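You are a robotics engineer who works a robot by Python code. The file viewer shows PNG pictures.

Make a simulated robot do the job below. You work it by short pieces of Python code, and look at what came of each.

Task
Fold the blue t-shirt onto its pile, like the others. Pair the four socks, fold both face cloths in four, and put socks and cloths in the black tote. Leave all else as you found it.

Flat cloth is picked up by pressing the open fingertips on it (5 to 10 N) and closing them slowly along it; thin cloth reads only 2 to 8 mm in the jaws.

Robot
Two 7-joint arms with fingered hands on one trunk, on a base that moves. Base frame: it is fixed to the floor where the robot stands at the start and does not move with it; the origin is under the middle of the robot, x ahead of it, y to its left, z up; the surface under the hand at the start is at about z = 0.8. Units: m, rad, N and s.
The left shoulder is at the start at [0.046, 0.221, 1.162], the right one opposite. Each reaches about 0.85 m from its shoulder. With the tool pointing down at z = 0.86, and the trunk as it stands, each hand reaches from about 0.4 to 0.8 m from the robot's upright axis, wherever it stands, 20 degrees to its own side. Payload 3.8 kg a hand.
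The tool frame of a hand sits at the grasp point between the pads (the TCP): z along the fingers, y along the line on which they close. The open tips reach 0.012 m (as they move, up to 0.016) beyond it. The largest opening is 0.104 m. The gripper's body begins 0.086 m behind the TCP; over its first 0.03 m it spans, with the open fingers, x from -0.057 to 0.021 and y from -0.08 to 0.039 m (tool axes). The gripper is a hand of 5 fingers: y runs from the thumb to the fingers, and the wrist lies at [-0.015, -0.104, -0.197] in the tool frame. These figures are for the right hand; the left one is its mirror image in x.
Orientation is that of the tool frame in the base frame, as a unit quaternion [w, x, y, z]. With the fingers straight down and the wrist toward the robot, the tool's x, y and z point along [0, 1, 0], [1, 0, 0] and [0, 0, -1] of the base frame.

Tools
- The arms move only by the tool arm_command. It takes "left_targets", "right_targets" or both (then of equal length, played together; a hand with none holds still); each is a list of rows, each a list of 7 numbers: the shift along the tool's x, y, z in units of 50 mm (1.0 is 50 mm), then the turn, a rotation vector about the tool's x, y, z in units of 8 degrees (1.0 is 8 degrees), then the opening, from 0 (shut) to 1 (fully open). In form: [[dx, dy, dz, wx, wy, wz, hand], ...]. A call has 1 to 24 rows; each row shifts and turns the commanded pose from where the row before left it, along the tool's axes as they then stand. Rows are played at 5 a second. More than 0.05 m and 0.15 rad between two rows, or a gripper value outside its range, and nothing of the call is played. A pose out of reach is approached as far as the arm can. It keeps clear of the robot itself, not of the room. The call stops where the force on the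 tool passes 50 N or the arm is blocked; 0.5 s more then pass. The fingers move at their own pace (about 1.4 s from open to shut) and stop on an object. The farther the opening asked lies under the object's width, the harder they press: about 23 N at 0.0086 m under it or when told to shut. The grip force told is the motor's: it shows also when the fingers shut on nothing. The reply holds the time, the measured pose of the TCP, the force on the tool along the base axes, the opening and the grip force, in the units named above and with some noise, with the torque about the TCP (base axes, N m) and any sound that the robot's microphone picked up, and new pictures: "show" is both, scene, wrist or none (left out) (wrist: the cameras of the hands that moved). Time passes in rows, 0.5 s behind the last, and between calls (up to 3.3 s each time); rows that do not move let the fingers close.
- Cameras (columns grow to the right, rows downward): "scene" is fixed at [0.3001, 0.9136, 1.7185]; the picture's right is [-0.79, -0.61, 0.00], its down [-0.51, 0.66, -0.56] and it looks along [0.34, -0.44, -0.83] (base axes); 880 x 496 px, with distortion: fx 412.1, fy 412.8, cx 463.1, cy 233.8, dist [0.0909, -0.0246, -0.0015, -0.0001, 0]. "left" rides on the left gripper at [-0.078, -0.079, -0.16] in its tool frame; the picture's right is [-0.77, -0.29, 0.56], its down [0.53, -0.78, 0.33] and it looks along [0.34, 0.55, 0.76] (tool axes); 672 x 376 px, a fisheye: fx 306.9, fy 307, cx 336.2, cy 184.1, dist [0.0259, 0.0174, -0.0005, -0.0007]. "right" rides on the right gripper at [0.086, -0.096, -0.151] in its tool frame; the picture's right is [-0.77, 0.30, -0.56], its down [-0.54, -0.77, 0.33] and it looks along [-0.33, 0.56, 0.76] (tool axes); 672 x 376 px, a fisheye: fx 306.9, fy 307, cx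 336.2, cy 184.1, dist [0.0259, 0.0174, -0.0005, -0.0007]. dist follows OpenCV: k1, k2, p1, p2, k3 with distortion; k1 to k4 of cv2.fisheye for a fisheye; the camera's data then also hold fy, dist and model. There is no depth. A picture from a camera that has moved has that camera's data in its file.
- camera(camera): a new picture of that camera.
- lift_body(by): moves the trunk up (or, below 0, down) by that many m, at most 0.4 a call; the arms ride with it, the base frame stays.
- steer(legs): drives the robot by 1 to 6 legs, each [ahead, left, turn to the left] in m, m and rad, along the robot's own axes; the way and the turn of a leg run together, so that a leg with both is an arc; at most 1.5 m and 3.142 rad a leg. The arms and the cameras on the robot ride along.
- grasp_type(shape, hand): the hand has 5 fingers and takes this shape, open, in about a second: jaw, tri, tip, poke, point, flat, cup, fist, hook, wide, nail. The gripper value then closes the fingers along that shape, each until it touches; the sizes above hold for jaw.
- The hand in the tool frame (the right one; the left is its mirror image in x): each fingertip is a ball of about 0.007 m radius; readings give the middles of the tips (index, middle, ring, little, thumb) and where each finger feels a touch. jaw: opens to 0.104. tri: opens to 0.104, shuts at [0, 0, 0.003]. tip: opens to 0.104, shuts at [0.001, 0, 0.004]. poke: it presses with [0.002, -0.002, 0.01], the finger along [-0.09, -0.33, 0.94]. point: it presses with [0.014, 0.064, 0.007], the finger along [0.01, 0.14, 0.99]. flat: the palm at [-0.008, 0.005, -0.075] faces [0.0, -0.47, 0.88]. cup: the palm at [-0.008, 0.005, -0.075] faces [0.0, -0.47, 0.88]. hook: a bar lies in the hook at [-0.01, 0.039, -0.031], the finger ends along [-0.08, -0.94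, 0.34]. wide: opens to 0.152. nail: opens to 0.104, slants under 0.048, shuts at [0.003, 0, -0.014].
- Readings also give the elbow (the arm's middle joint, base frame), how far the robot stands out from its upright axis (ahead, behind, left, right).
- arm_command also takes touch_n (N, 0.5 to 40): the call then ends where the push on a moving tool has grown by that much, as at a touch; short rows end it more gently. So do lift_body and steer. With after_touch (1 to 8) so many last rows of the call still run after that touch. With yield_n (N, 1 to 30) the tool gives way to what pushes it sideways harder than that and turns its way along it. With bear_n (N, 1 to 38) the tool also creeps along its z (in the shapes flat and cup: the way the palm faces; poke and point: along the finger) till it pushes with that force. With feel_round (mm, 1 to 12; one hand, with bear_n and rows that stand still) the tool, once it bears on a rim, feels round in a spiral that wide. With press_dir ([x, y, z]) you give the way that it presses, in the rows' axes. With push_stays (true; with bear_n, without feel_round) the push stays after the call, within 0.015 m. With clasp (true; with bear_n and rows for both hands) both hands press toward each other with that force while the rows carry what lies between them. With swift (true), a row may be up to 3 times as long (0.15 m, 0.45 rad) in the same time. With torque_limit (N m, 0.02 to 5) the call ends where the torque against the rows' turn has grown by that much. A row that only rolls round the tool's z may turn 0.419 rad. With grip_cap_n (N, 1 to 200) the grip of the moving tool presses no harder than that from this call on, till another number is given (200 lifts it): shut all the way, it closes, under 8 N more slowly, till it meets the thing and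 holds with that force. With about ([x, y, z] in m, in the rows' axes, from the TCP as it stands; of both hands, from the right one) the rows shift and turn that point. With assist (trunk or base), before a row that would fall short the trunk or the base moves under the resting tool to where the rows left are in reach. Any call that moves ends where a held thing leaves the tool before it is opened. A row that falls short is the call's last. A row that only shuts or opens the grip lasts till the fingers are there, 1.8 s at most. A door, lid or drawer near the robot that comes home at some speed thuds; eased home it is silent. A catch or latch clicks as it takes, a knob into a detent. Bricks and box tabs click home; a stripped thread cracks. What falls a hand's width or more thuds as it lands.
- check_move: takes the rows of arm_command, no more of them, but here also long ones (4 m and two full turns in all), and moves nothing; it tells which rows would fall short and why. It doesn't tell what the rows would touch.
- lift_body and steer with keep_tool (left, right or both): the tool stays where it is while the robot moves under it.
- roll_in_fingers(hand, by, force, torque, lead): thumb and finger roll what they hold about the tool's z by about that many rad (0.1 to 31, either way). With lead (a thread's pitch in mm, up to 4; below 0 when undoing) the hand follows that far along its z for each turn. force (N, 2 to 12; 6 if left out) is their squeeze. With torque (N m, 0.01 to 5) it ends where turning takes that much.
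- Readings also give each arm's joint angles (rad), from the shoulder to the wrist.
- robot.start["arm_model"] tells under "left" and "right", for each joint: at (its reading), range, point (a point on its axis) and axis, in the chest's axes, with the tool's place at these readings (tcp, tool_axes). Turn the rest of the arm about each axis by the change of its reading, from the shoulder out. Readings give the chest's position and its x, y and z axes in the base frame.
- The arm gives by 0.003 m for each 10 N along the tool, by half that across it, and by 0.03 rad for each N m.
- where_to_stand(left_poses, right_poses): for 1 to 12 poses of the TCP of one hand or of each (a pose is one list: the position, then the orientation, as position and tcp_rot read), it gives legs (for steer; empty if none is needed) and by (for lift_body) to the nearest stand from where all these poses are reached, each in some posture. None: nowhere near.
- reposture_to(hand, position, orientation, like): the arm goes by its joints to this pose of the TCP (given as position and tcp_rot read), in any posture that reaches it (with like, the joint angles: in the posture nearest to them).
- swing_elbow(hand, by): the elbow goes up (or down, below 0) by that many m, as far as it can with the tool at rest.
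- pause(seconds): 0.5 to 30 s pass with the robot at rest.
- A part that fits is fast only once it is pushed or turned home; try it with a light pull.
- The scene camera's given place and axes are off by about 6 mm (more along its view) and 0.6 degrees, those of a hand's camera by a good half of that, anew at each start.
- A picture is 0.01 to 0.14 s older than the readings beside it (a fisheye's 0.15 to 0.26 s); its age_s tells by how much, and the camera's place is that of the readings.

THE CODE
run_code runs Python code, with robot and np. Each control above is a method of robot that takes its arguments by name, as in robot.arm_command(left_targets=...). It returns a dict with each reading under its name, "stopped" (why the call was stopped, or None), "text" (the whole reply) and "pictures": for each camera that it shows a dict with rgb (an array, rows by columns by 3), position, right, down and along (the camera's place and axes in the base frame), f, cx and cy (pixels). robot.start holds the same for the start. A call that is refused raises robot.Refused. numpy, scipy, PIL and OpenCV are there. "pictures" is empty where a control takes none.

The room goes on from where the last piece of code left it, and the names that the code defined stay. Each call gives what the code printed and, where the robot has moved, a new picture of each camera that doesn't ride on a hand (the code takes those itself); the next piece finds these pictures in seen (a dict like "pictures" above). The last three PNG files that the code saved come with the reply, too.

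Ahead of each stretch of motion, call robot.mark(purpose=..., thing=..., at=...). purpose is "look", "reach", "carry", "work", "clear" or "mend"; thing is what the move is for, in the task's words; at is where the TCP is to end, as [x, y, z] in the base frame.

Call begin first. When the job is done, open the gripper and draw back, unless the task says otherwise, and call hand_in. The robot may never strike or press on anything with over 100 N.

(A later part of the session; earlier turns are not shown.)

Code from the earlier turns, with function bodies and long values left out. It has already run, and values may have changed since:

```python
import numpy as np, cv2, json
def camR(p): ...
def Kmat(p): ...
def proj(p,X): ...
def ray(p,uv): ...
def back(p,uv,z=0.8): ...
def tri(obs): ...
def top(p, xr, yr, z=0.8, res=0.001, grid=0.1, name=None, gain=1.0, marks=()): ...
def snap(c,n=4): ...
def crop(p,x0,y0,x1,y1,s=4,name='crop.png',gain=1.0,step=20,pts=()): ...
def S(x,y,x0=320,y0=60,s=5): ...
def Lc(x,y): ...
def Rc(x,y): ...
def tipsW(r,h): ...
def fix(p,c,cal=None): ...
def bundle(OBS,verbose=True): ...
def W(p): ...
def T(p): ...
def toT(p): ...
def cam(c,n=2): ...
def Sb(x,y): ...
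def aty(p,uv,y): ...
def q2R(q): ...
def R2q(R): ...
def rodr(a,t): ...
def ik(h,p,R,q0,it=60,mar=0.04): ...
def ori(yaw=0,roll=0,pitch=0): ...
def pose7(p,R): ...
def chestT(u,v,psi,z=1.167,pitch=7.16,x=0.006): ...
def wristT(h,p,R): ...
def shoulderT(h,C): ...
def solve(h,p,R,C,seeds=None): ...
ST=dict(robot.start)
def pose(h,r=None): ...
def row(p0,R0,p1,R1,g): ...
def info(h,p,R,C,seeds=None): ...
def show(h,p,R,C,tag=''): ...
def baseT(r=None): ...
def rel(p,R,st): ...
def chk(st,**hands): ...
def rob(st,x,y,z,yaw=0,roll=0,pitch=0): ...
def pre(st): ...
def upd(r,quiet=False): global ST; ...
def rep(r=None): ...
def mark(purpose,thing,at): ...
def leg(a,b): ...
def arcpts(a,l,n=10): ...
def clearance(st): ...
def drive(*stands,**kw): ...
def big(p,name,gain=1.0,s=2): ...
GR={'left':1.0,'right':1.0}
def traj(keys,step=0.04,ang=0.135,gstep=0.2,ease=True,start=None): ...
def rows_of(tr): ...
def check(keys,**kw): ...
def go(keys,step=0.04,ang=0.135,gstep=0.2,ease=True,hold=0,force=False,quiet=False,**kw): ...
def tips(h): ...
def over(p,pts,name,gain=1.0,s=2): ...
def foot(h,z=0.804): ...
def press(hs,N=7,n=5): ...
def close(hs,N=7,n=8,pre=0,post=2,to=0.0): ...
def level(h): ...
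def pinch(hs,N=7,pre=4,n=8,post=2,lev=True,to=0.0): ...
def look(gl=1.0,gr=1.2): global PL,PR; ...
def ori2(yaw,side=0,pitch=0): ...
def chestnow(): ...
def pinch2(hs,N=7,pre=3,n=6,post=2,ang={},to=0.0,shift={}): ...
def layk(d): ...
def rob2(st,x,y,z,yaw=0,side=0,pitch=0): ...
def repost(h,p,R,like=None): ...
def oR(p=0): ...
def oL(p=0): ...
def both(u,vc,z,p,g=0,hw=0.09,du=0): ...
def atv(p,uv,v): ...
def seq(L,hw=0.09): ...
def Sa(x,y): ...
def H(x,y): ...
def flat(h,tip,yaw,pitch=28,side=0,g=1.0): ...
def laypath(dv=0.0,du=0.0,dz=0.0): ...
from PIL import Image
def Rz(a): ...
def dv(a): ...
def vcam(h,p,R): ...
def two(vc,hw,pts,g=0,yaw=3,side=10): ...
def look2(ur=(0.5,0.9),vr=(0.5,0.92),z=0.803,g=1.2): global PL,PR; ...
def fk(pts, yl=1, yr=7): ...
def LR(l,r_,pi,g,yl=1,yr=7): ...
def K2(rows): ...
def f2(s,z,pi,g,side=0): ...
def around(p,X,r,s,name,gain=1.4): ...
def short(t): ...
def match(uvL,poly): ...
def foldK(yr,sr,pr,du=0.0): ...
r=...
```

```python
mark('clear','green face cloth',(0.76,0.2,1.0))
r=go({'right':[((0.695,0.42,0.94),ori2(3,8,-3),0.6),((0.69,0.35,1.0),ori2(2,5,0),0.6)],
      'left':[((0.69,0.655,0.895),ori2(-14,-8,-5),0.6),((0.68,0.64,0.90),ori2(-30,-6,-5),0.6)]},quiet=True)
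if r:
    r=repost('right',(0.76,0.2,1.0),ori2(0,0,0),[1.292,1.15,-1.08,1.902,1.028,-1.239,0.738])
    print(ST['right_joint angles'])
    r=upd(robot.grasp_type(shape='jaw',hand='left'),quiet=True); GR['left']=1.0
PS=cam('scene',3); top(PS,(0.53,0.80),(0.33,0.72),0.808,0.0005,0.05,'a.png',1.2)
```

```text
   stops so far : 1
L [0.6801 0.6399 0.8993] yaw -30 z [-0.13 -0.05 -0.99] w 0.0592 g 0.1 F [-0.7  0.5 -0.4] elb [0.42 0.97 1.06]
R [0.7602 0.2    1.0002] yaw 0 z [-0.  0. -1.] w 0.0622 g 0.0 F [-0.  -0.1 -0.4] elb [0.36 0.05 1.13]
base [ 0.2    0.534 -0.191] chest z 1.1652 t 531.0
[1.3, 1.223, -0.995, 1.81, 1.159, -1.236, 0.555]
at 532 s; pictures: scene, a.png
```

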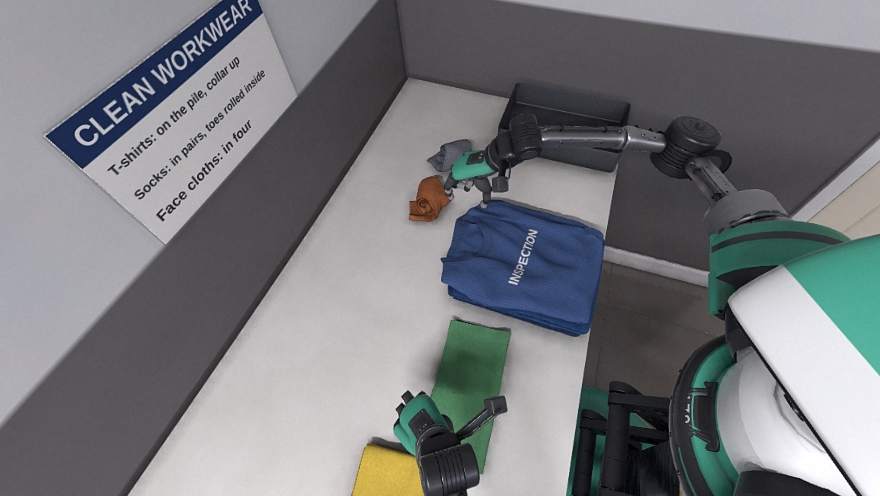

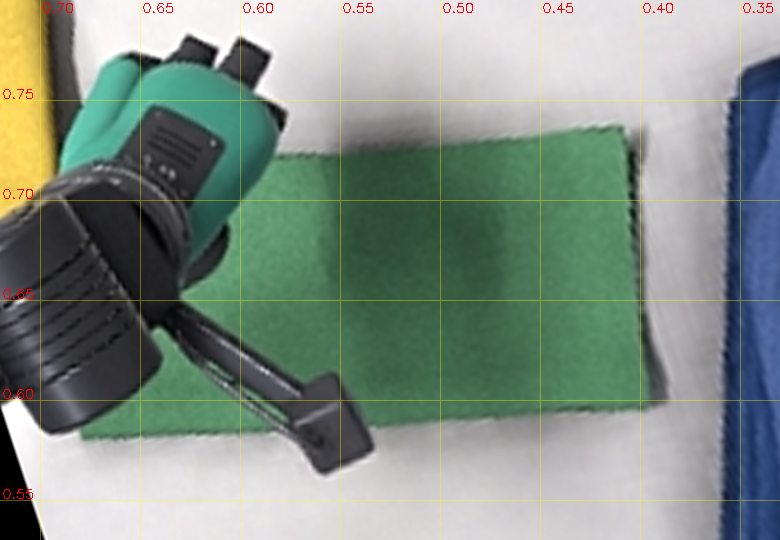

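```python
Y=-87.5
def f2(s,z,pi,g,side=0): 
    c=np.array([0.656,0.401]); d=np.array([-np.sin(np.radians(2.5)),np.cos(np.radians(2.5))])
    return (np.r_[c+d*s,z],ori2(Y,side,pi),g)
mark('reach','green face cloth',f2(0.024,0.819,-2.5,0.55)[0])
r=go({'left':[((0.665,0.53,0.89),ori2(-62,-3,-4),0.75),f2(0.035,0.86,-3,0.55),f2(0.024,0.825,-3,0.55)]},hold=1)
print(tips('left').round(3))
PL=cam('left',3); crop(PL,220,120,480,360,4,'a.png',1.3,10)
```

```text
left joints allow a turn about the tool's z of : [1.222, -2.793]
   stops so far : 1
L [0.654  0.4248 0.8252] yaw -88 z [-0.01  0.05 -1.  ] w 0.0562 g 0.1 F [-1.8  0.2  1. ] elb [0.5  0.81 1.02]
R [0.7599 0.1998 1.0003] yaw -0 z [ 0.    0.01 -1.  ] w 0.0622 g 0.1 F [-0.1  0.3 -0.1] elb [0.36 0.05 1.13]
base [ 0.2    0.534 -0.191] chest z 1.1663 t 534.5
[[0.649 0.39  0.819]
 [0.666 0.391 0.82 ]
 [0.682 0.39  0.823]
 [0.697 0.386 0.835]
 [0.653 0.461 0.824]]
at 534 s; pictures: scene, a.png
```

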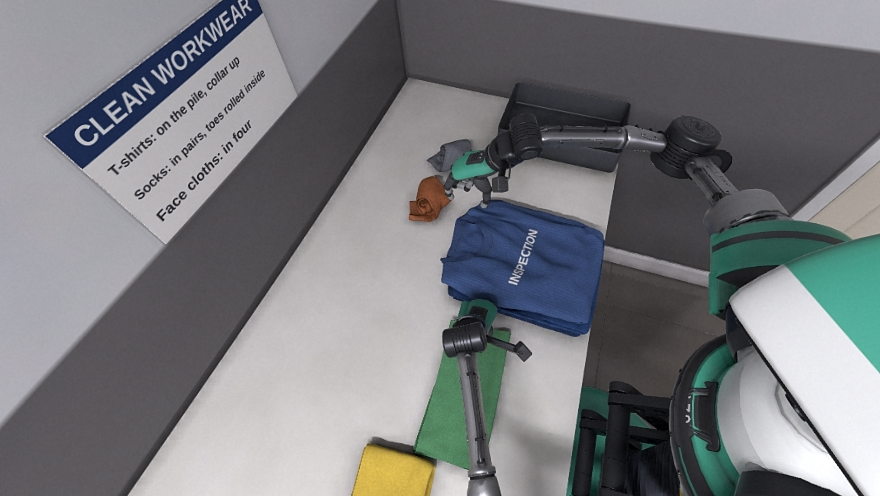

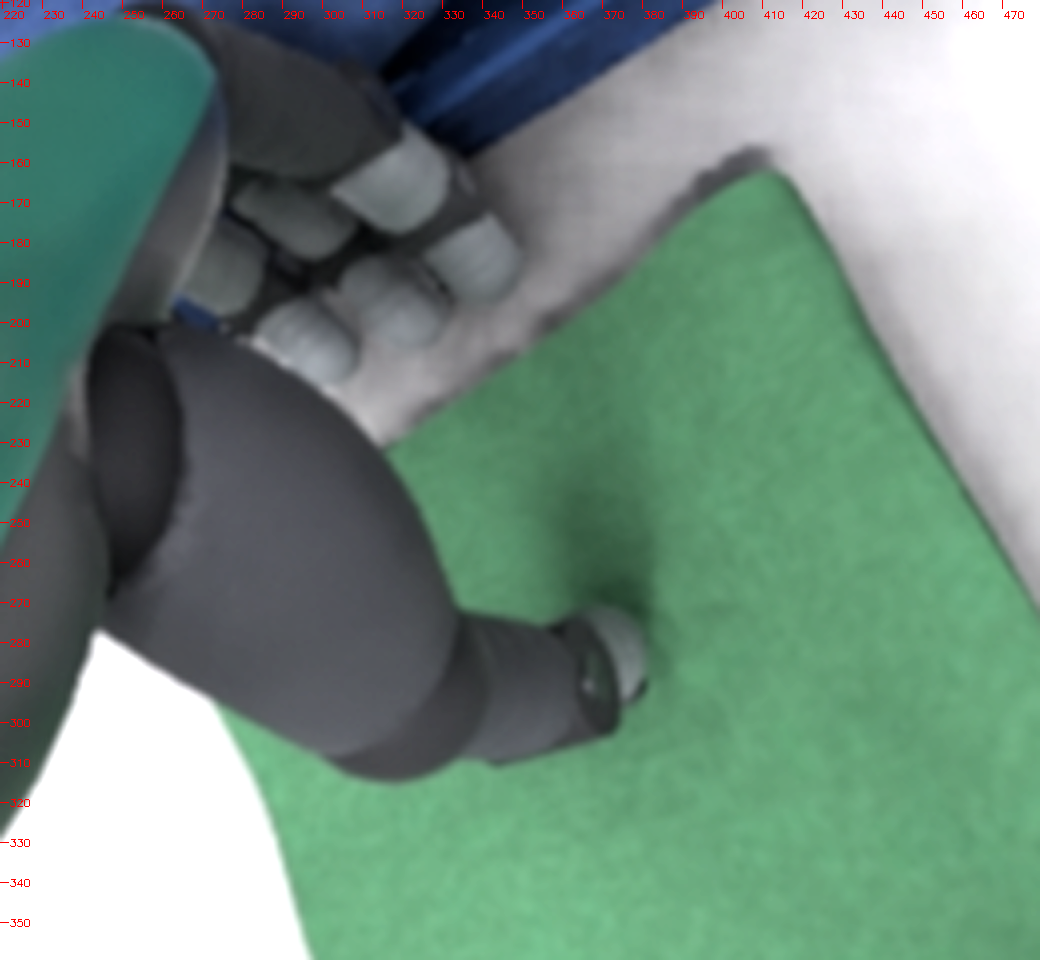

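```python
mark('reach','green face cloth',f2(0.024,0.819,-2.5,0.55)[0])
r=pinch2(['left'],N=7,pre=5,n=7,post=3)
print(tips('left').round(3))
if ST['left_width']>0.005:
    mark('work','green face cloth',f2(0.04,0.865,4,0)[0])
    r=go({'left':[f2(0.027,0.84,0,0),f2(0.04,0.865,4,0)]},step=0.015)
PL=cam('left',3); PR=cam('right',3); PS=cam('scene',3)
big(PL,'a.png',1.2); big(PR,'b.png',1.5); crop(PS,400,270,560,480,4,'c.png',1.3,20)
```

```text
left_mean force : [-1.76, -0.22, 5.11]
   right_mean force : [0.02, 0.03, -0.16]
   left joints allow a turn about the tool's z of : [1.222, -2.269]
   stops so far : 1
L [0.6535 0.4249 0.8181] yaw -88 z [-0.    0.05 -1.  ] w 0.0048 g 22.6 F [-1.4  1.4  8.2] elb [0.5  0.8  1.02]
R [0.7592 0.1999 1.0003] yaw -0 z [ 0.    0.01 -1.  ] w 0.0622 g 0.0 F [-0.1 -0.1  0.1] elb [0.36 0.05 1.13]
base [ 0.2    0.534 -0.191] chest z 1.1664 t 538.8
[[0.648 0.424 0.813]
 [0.665 0.423 0.814]
 [0.681 0.427 0.816]
 [0.696 0.424 0.829]
 [0.652 0.446 0.816]]
at 539 s; pictures: scene, a.png, b.png, c.png
```

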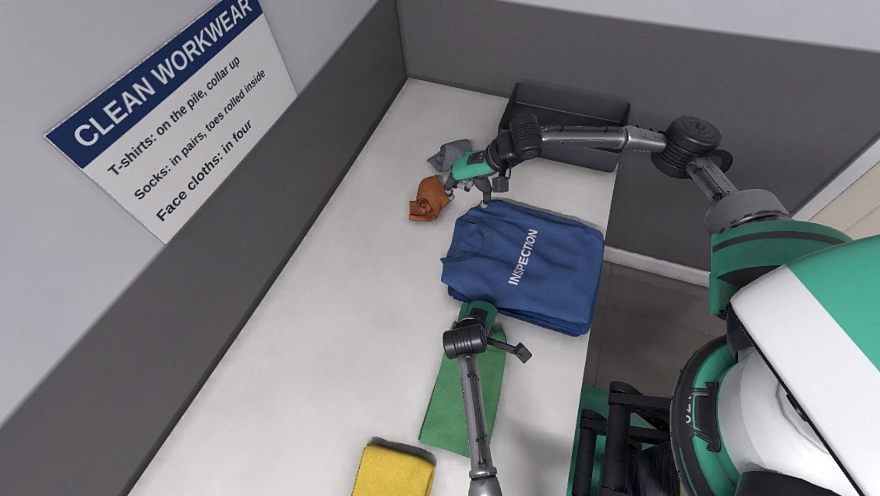

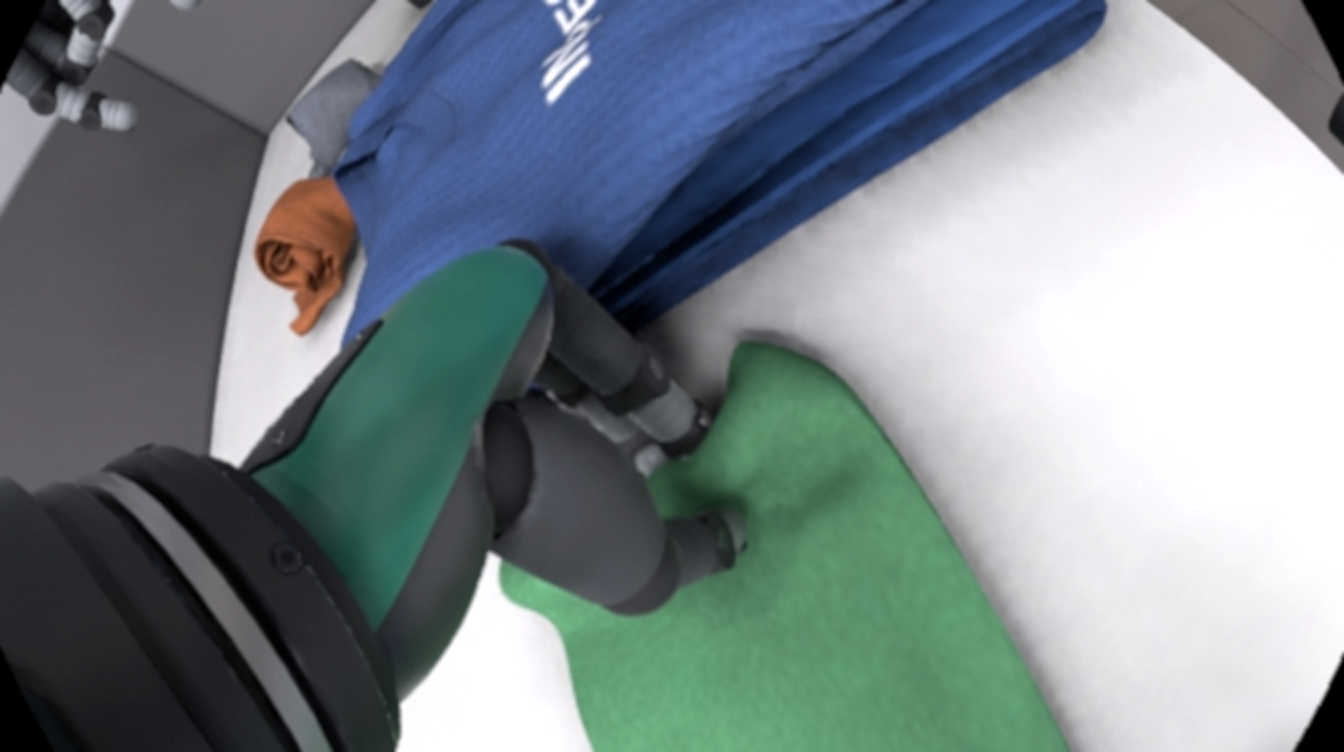

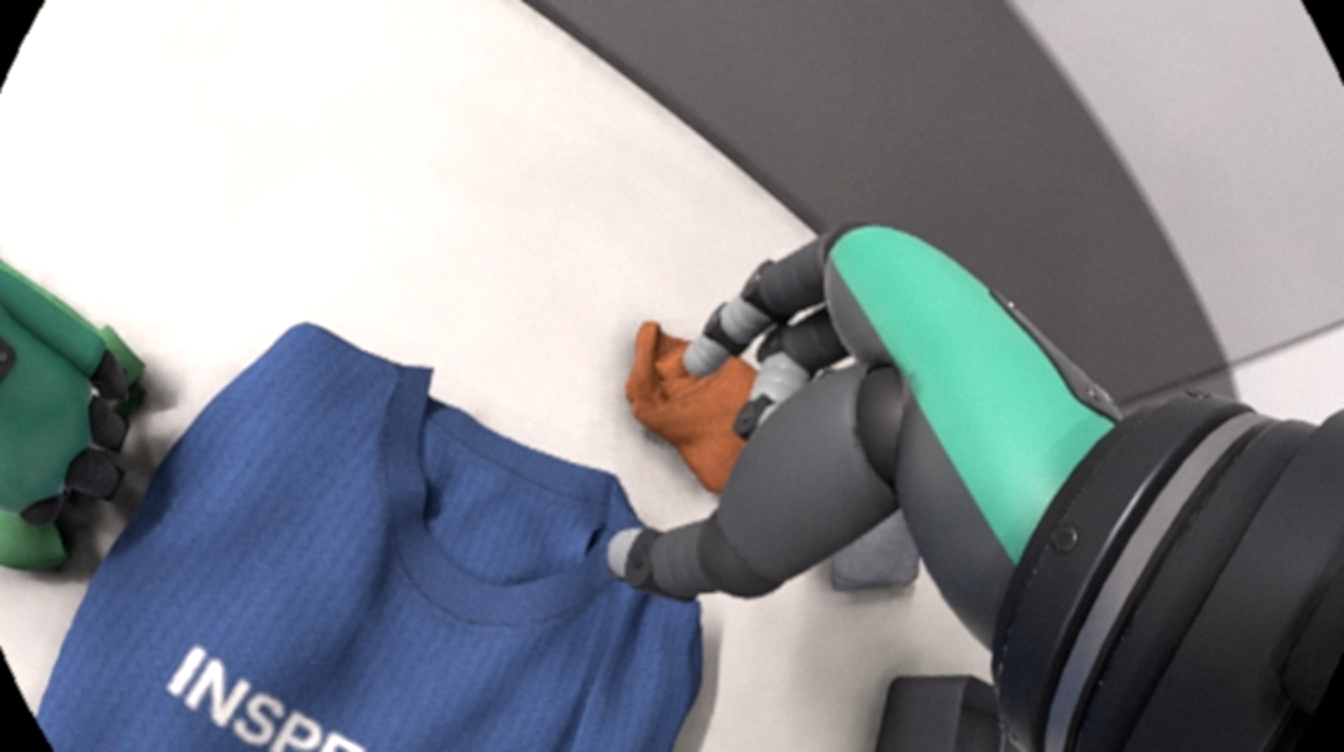

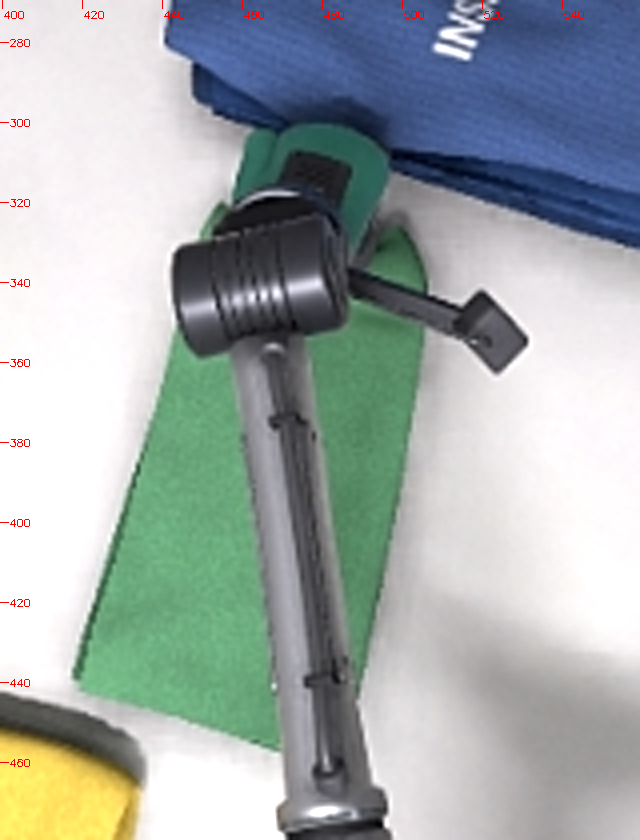

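```python
mark('work','green face cloth',f2(0.055,0.87,6,0)[0])
r=go({'left':[f2(0.028,0.84,0,0),f2(0.055,0.87,6,0)]},step=0.015)
print(tips('left').round(3))
PL=cam('left',3); PR=cam('right',3); PS=cam('scene',3)
big(PL,'a.png',1.2); crop(PR,0,90,140,320,4,'b.png',1.8,10); crop(PS,400,270,560,480,4,'c.png',1.3,20)
```

```text
left joints allow a turn about the tool's z of : [2.443, -2.094]
   stops so far : 1
L [0.6544 0.4568 0.8668] yaw -88 z [ 0.   -0.1  -0.99] w 0.0000 g 23.3 F [-1.4  0.1  0.6] elb [0.48 0.85 1.02]
R [0.7596 0.2    1.0001] yaw -0 z [ 0.    0.01 -1.  ] w 0.0622 g 0.0 F [-0.4 -0.1  0.2] elb [0.36 0.05 1.13]
base [ 0.2    0.534 -0.191] chest z 1.1663 t 540.9
[[0.647 0.455 0.863]
 [0.661 0.454 0.861]
 [0.682 0.459 0.865]
 [0.697 0.458 0.878]
 [0.653 0.472 0.862]]
at 541 s; pictures: scene, a.png, b.png, c.png
```

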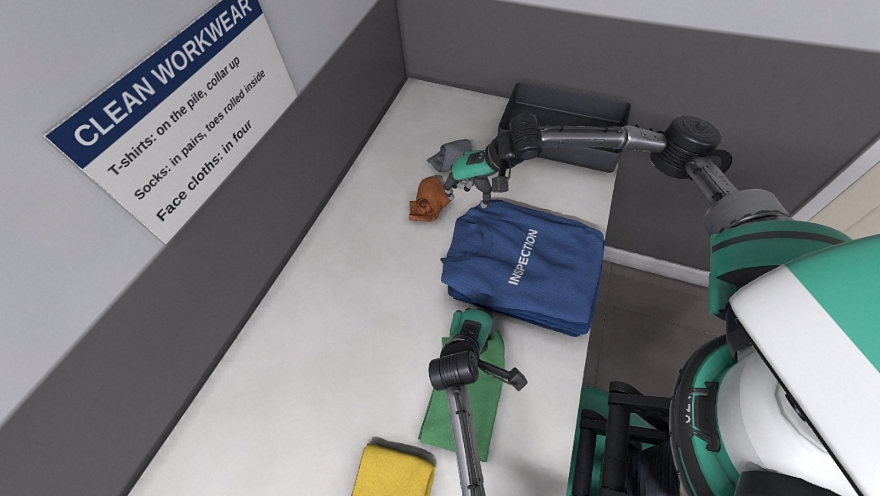

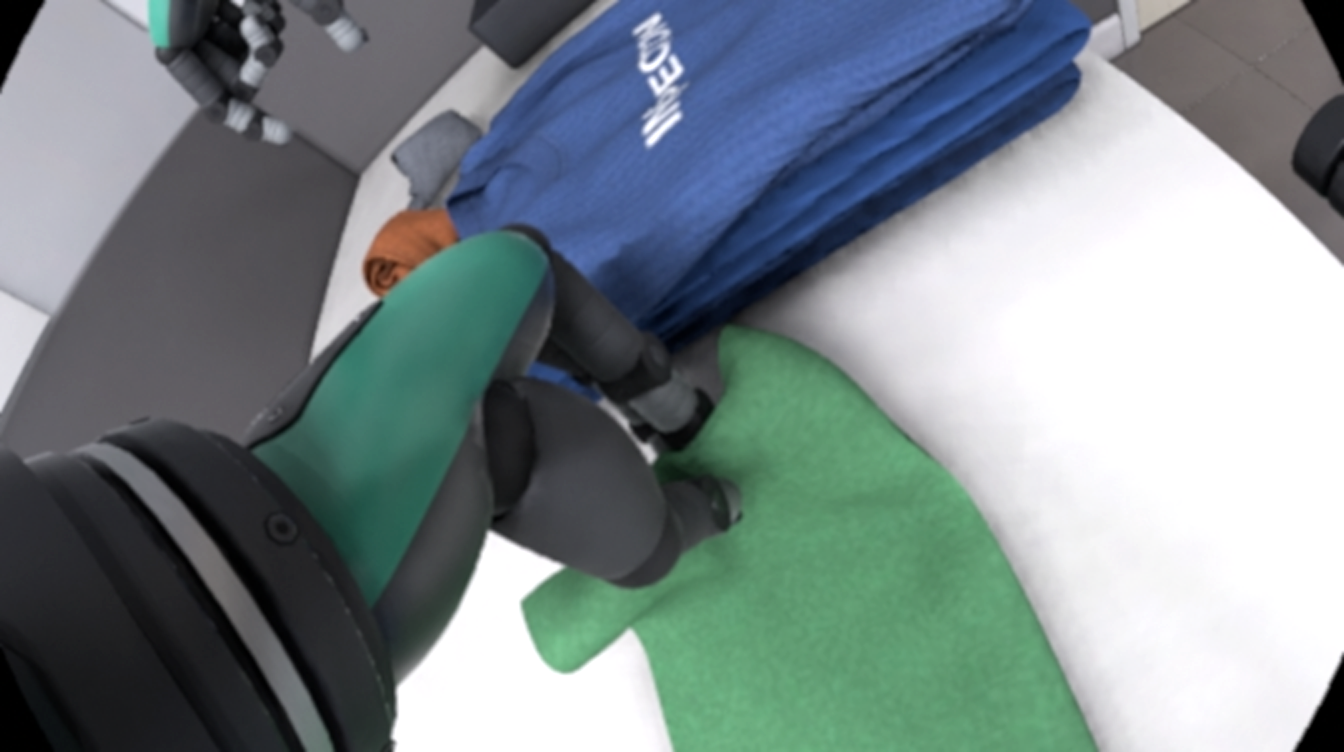

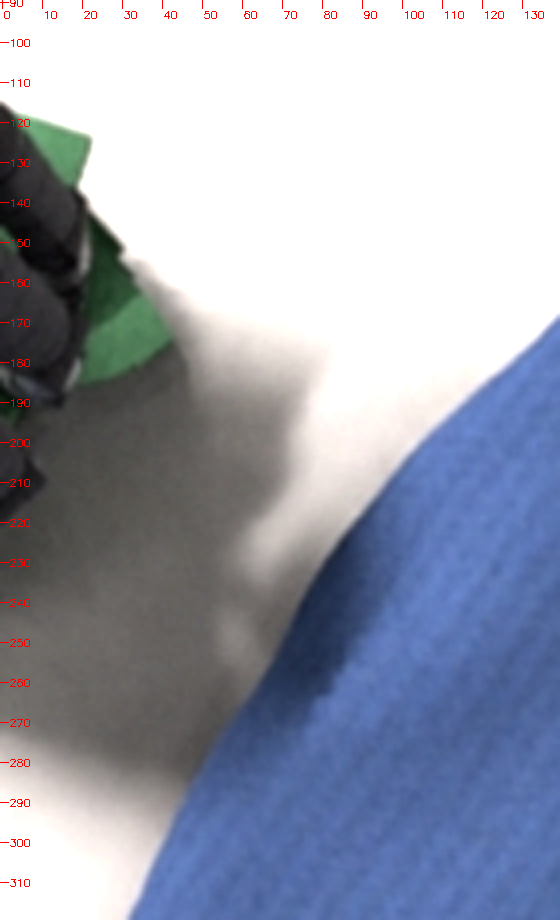

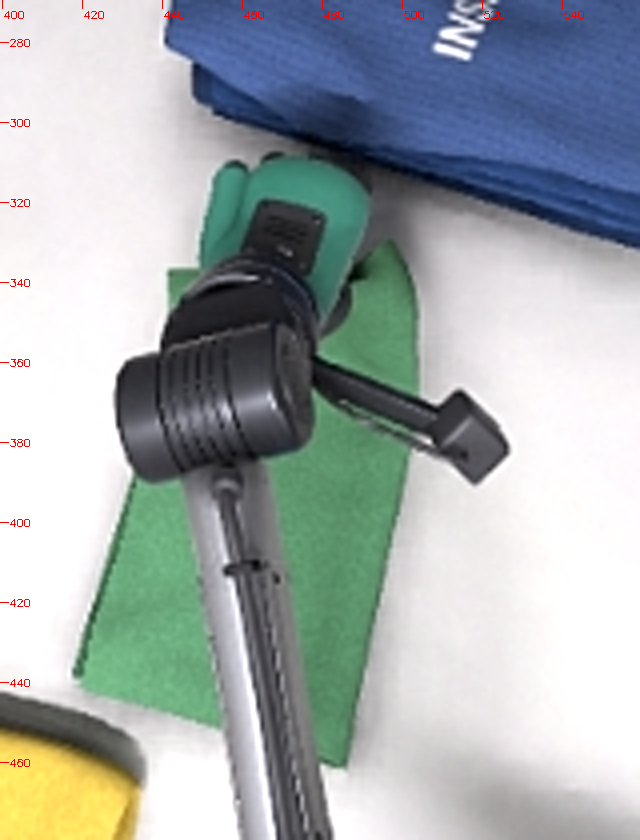

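```python
for z in (0.803,0.82,0.84,0.86):
    print(z,back(PR,np.array([(43,175),(22,124),(20,185),(31,152)],float),z).round(3).tolist())
print(tri([(PR,(22,124)),(PL,(261,301))]), tri([(PR,(22,124)),(PS,(441.5,337))]))
PR=cam('right',8); PL=cam('left',6)
crop(PR,0,100,70,300,6,'a.png',2.2,10); crop(PL,240,150,420,350,5,'b.png',1.6,10)
```

```text
0.803 [[0.712, 0.452, 0.803], [0.742, 0.518, 0.803], [0.687, 0.467, 0.803], [0.724, 0.483, 0.803]]
0.82 [[0.71, 0.444, 0.82], [0.738, 0.506, 0.82], [0.686, 0.458, 0.82], [0.721, 0.473, 0.82]]
0.84 [[0.707, 0.434, 0.84], [0.734, 0.493, 0.84], [0.685, 0.448, 0.84], [0.718, 0.462, 0.84]]
0.86 [[0.705, 0.425, 0.86], [0.73, 0.48, 0.86], [0.684, 0.437, 0.86], [0.715, 0.45, 0.86]]
(array([0.73125382, 0.47755864, 0.86753268]), [3.73119436699346, 4.81023725624073]) (array([0.73084973, 0.47516226, 0.86688789]), [2.313918835770752, 1.0312615902317879])
at 541 s; pictures: a.png, b.png
```

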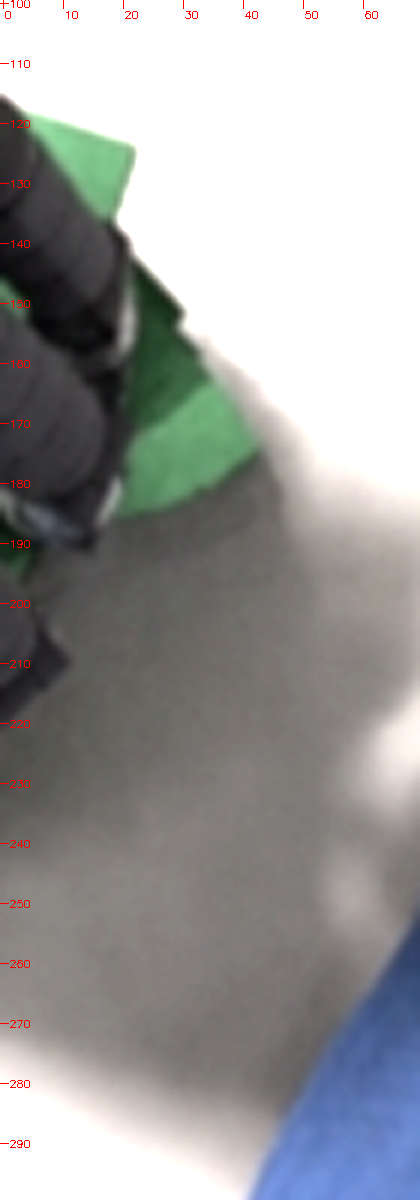

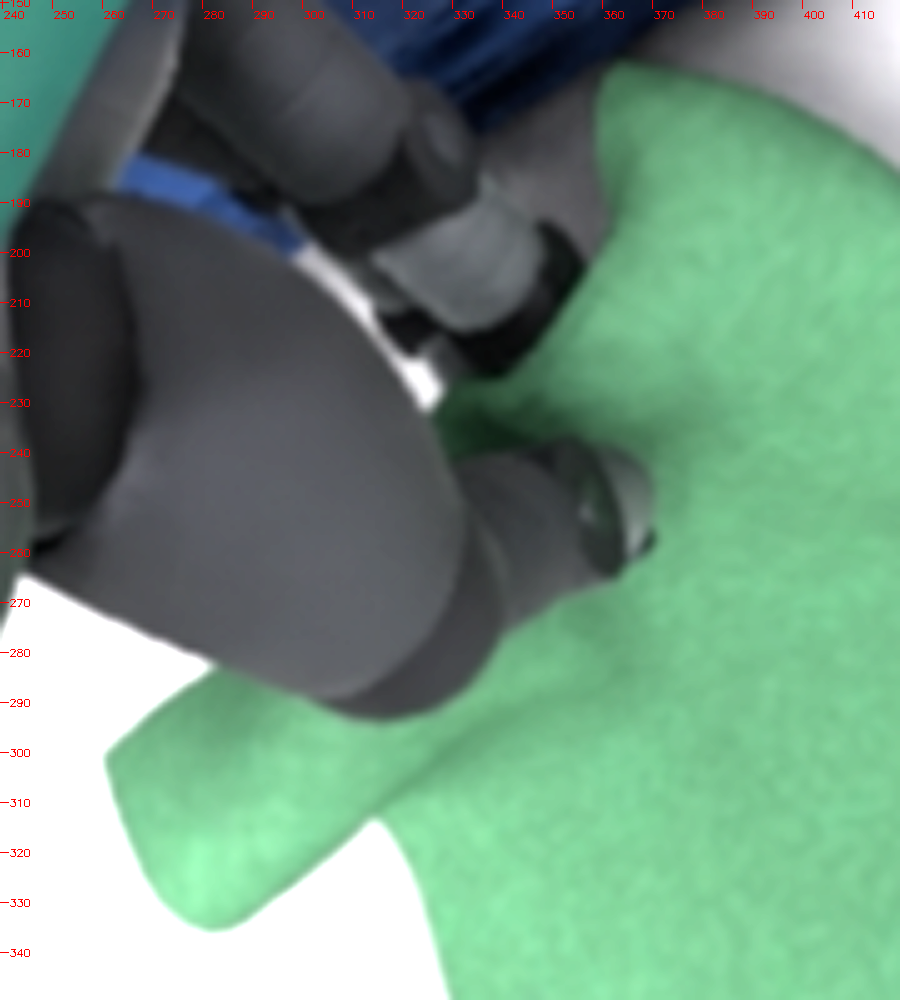

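```python
mark('work','green face cloth',f2(0.172,0.88,30,0)[0])
r=go({'left':[f2(0.08,0.887,12,0),f2(0.122,0.895,20,0),f2(0.172,0.88,30,0)]},step=0.02)
PL=cam('left',3); PR=cam('right',3); PS=cam('scene',3)
big(PL,'a.png',1.2); crop(PS,380,310,540,490,5,'b.png',1.3,20)
a=top(PL,(0.53,0.8),(0.42,0.75),0.808,0.0007,0.05,None,1.2); b=top(PS,(0.53,0.8),(0.42,0.75),0.808,0.0007,0.05,None,1.2)
Image.fromarray(np.hstack([a,b])).save('c.png')
```

```text
left joints allow a turn about the tool's z of : [2.443, -0.524]
   stops so far : 1
L [0.6479 0.5729 0.8794] yaw -87 z [ 0.02 -0.5  -0.86] w 0.0000 g 22.8 F [-1.8  0.1  1.2] elb [0.38 0.95 0.99]
R [0.7597 0.1999 1.    ] yaw -0 z [ 0.    0.01 -1.  ] w 0.0622 g 0.1 F [-0.1  0.3 -0.1] elb [0.36 0.05 1.13]
base [ 0.2    0.534 -0.191] chest z 1.1666 t 543.1
at 543 s; pictures: scene, a.png, b.png, c.png
```

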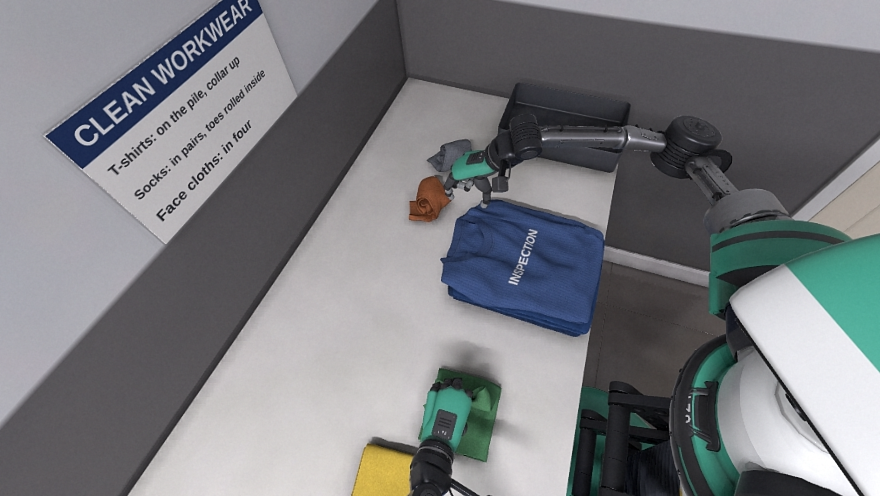

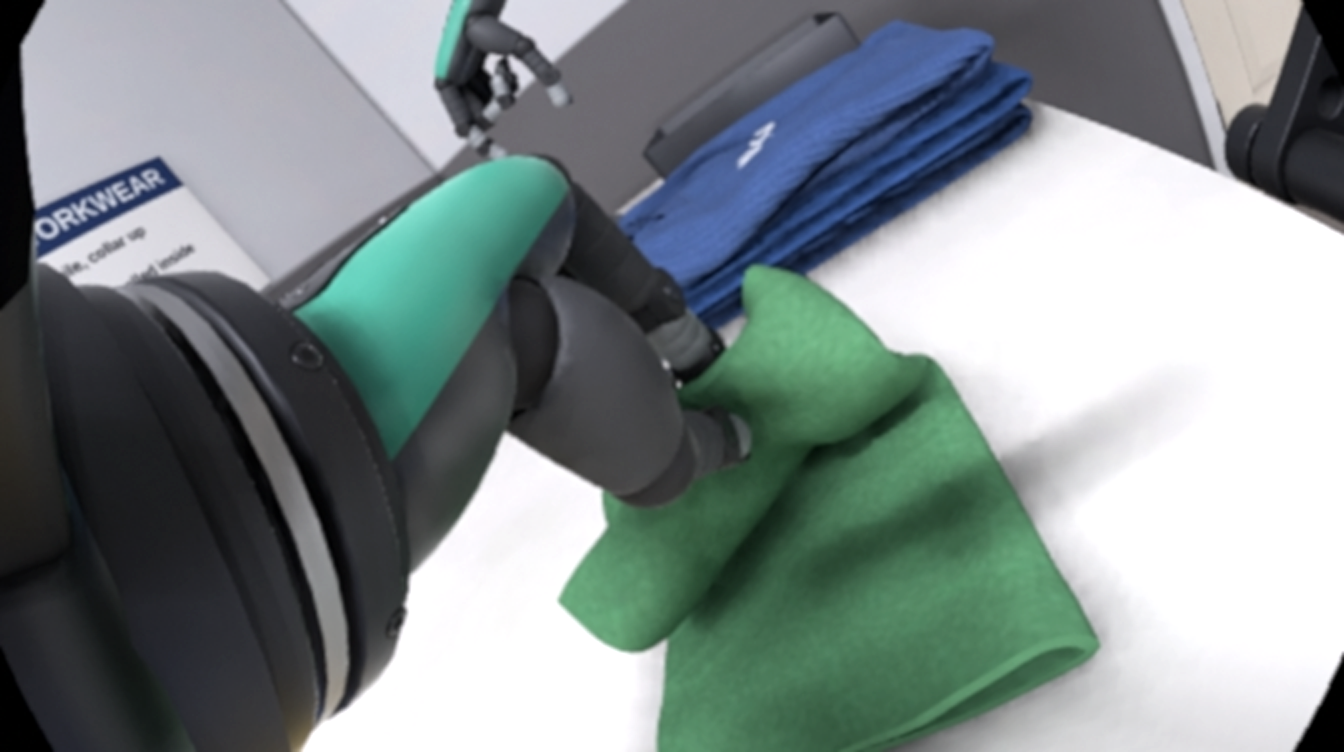

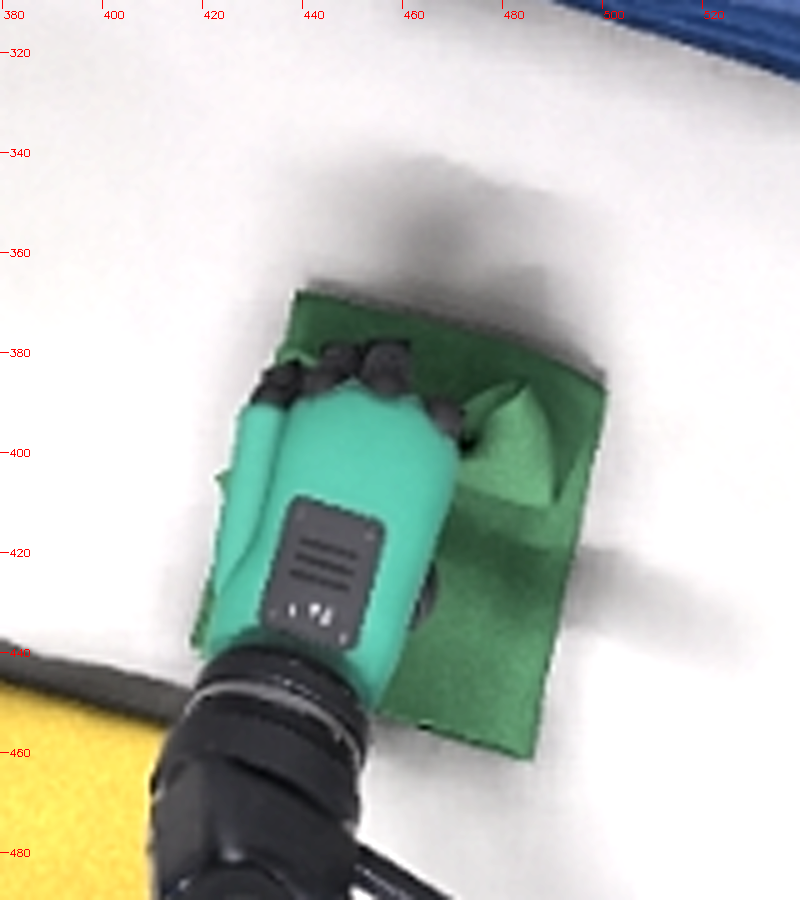

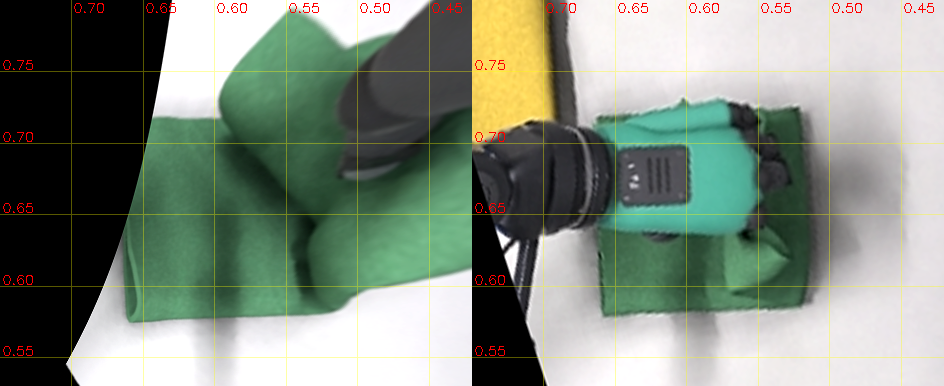

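```python
mark('work','green face cloth',f2(0.203,0.846,38,0)[0])
r=go({'left':[f2(0.192,0.865,35,0),f2(0.203,0.846,38,0)]},step=0.015,quiet=True)
mark('clear','green face cloth',f2(0.218,0.848,14,0.75)[0])
r=go({'left':[f2(0.207,0.848,30,0.3),f2(0.218,0.849,14,0.75)]},step=0.015,gstep=0.15,hold=1)
PL=cam('left',3); PS=cam('scene',3)
big(PL,'a.png',1.2); crop(PS,380,310,540,490,5,'b.png',1.3,20)
print(tips('left').round(3))
```

```text
left joints allow a turn about the tool's z of : [2.443, -2.443]
   stops so far : 1
L [0.6466 0.6192 0.8488] yaw -87 z [ 0.02 -0.25 -0.97] w 0.0774 g 0.1 F [-1.7  0.1  0.9] elb [0.39 0.97 1.02]
R [0.7596 0.2    1.    ] yaw -0 z [ 0.    0.01 -1.  ] w 0.0622 g 0.0 F [-0.3 -0.1  0.2] elb [0.36 0.05 1.13]
base [ 0.2    0.534 -0.191] chest z 1.1668 t 546.7
[[0.643 0.575 0.856]
 [0.66  0.576 0.856]
 [0.677 0.576 0.86 ]
 [0.691 0.581 0.872]
 [0.645 0.664 0.835]]
at 547 s; pictures: scene, a.png, b.png
```

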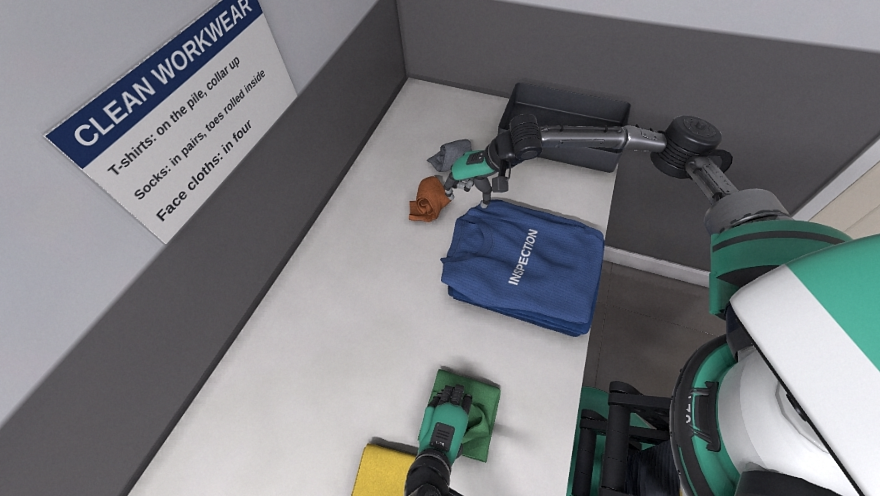

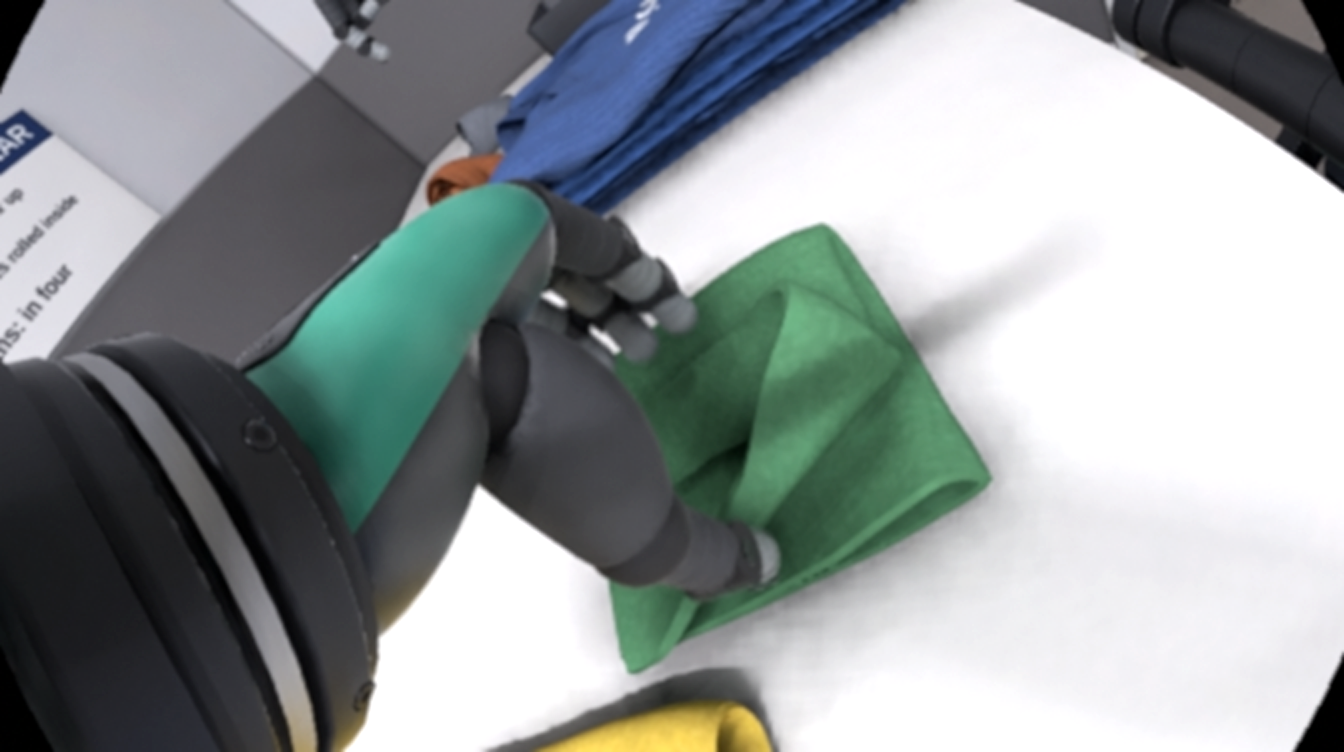

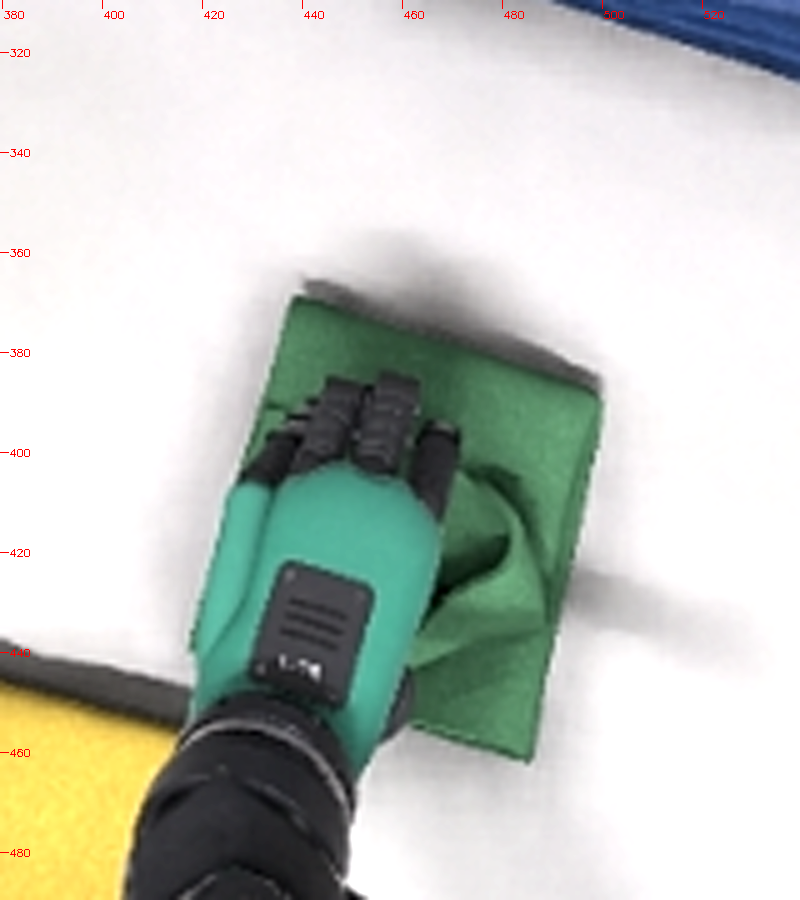

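```python
PL=cam('left',6); PS=cam('scene',6); PR=cam('right',6)
crop(PL,290,100,510,350,4,'a.png',1.5,10); crop(PS,410,355,510,470,9,'b.png',1.7,10); crop(PR,0,20,120,200,5,'c.png',1.7,10)
```

```text
at 547 s; pictures: a.png, b.png, c.png
```

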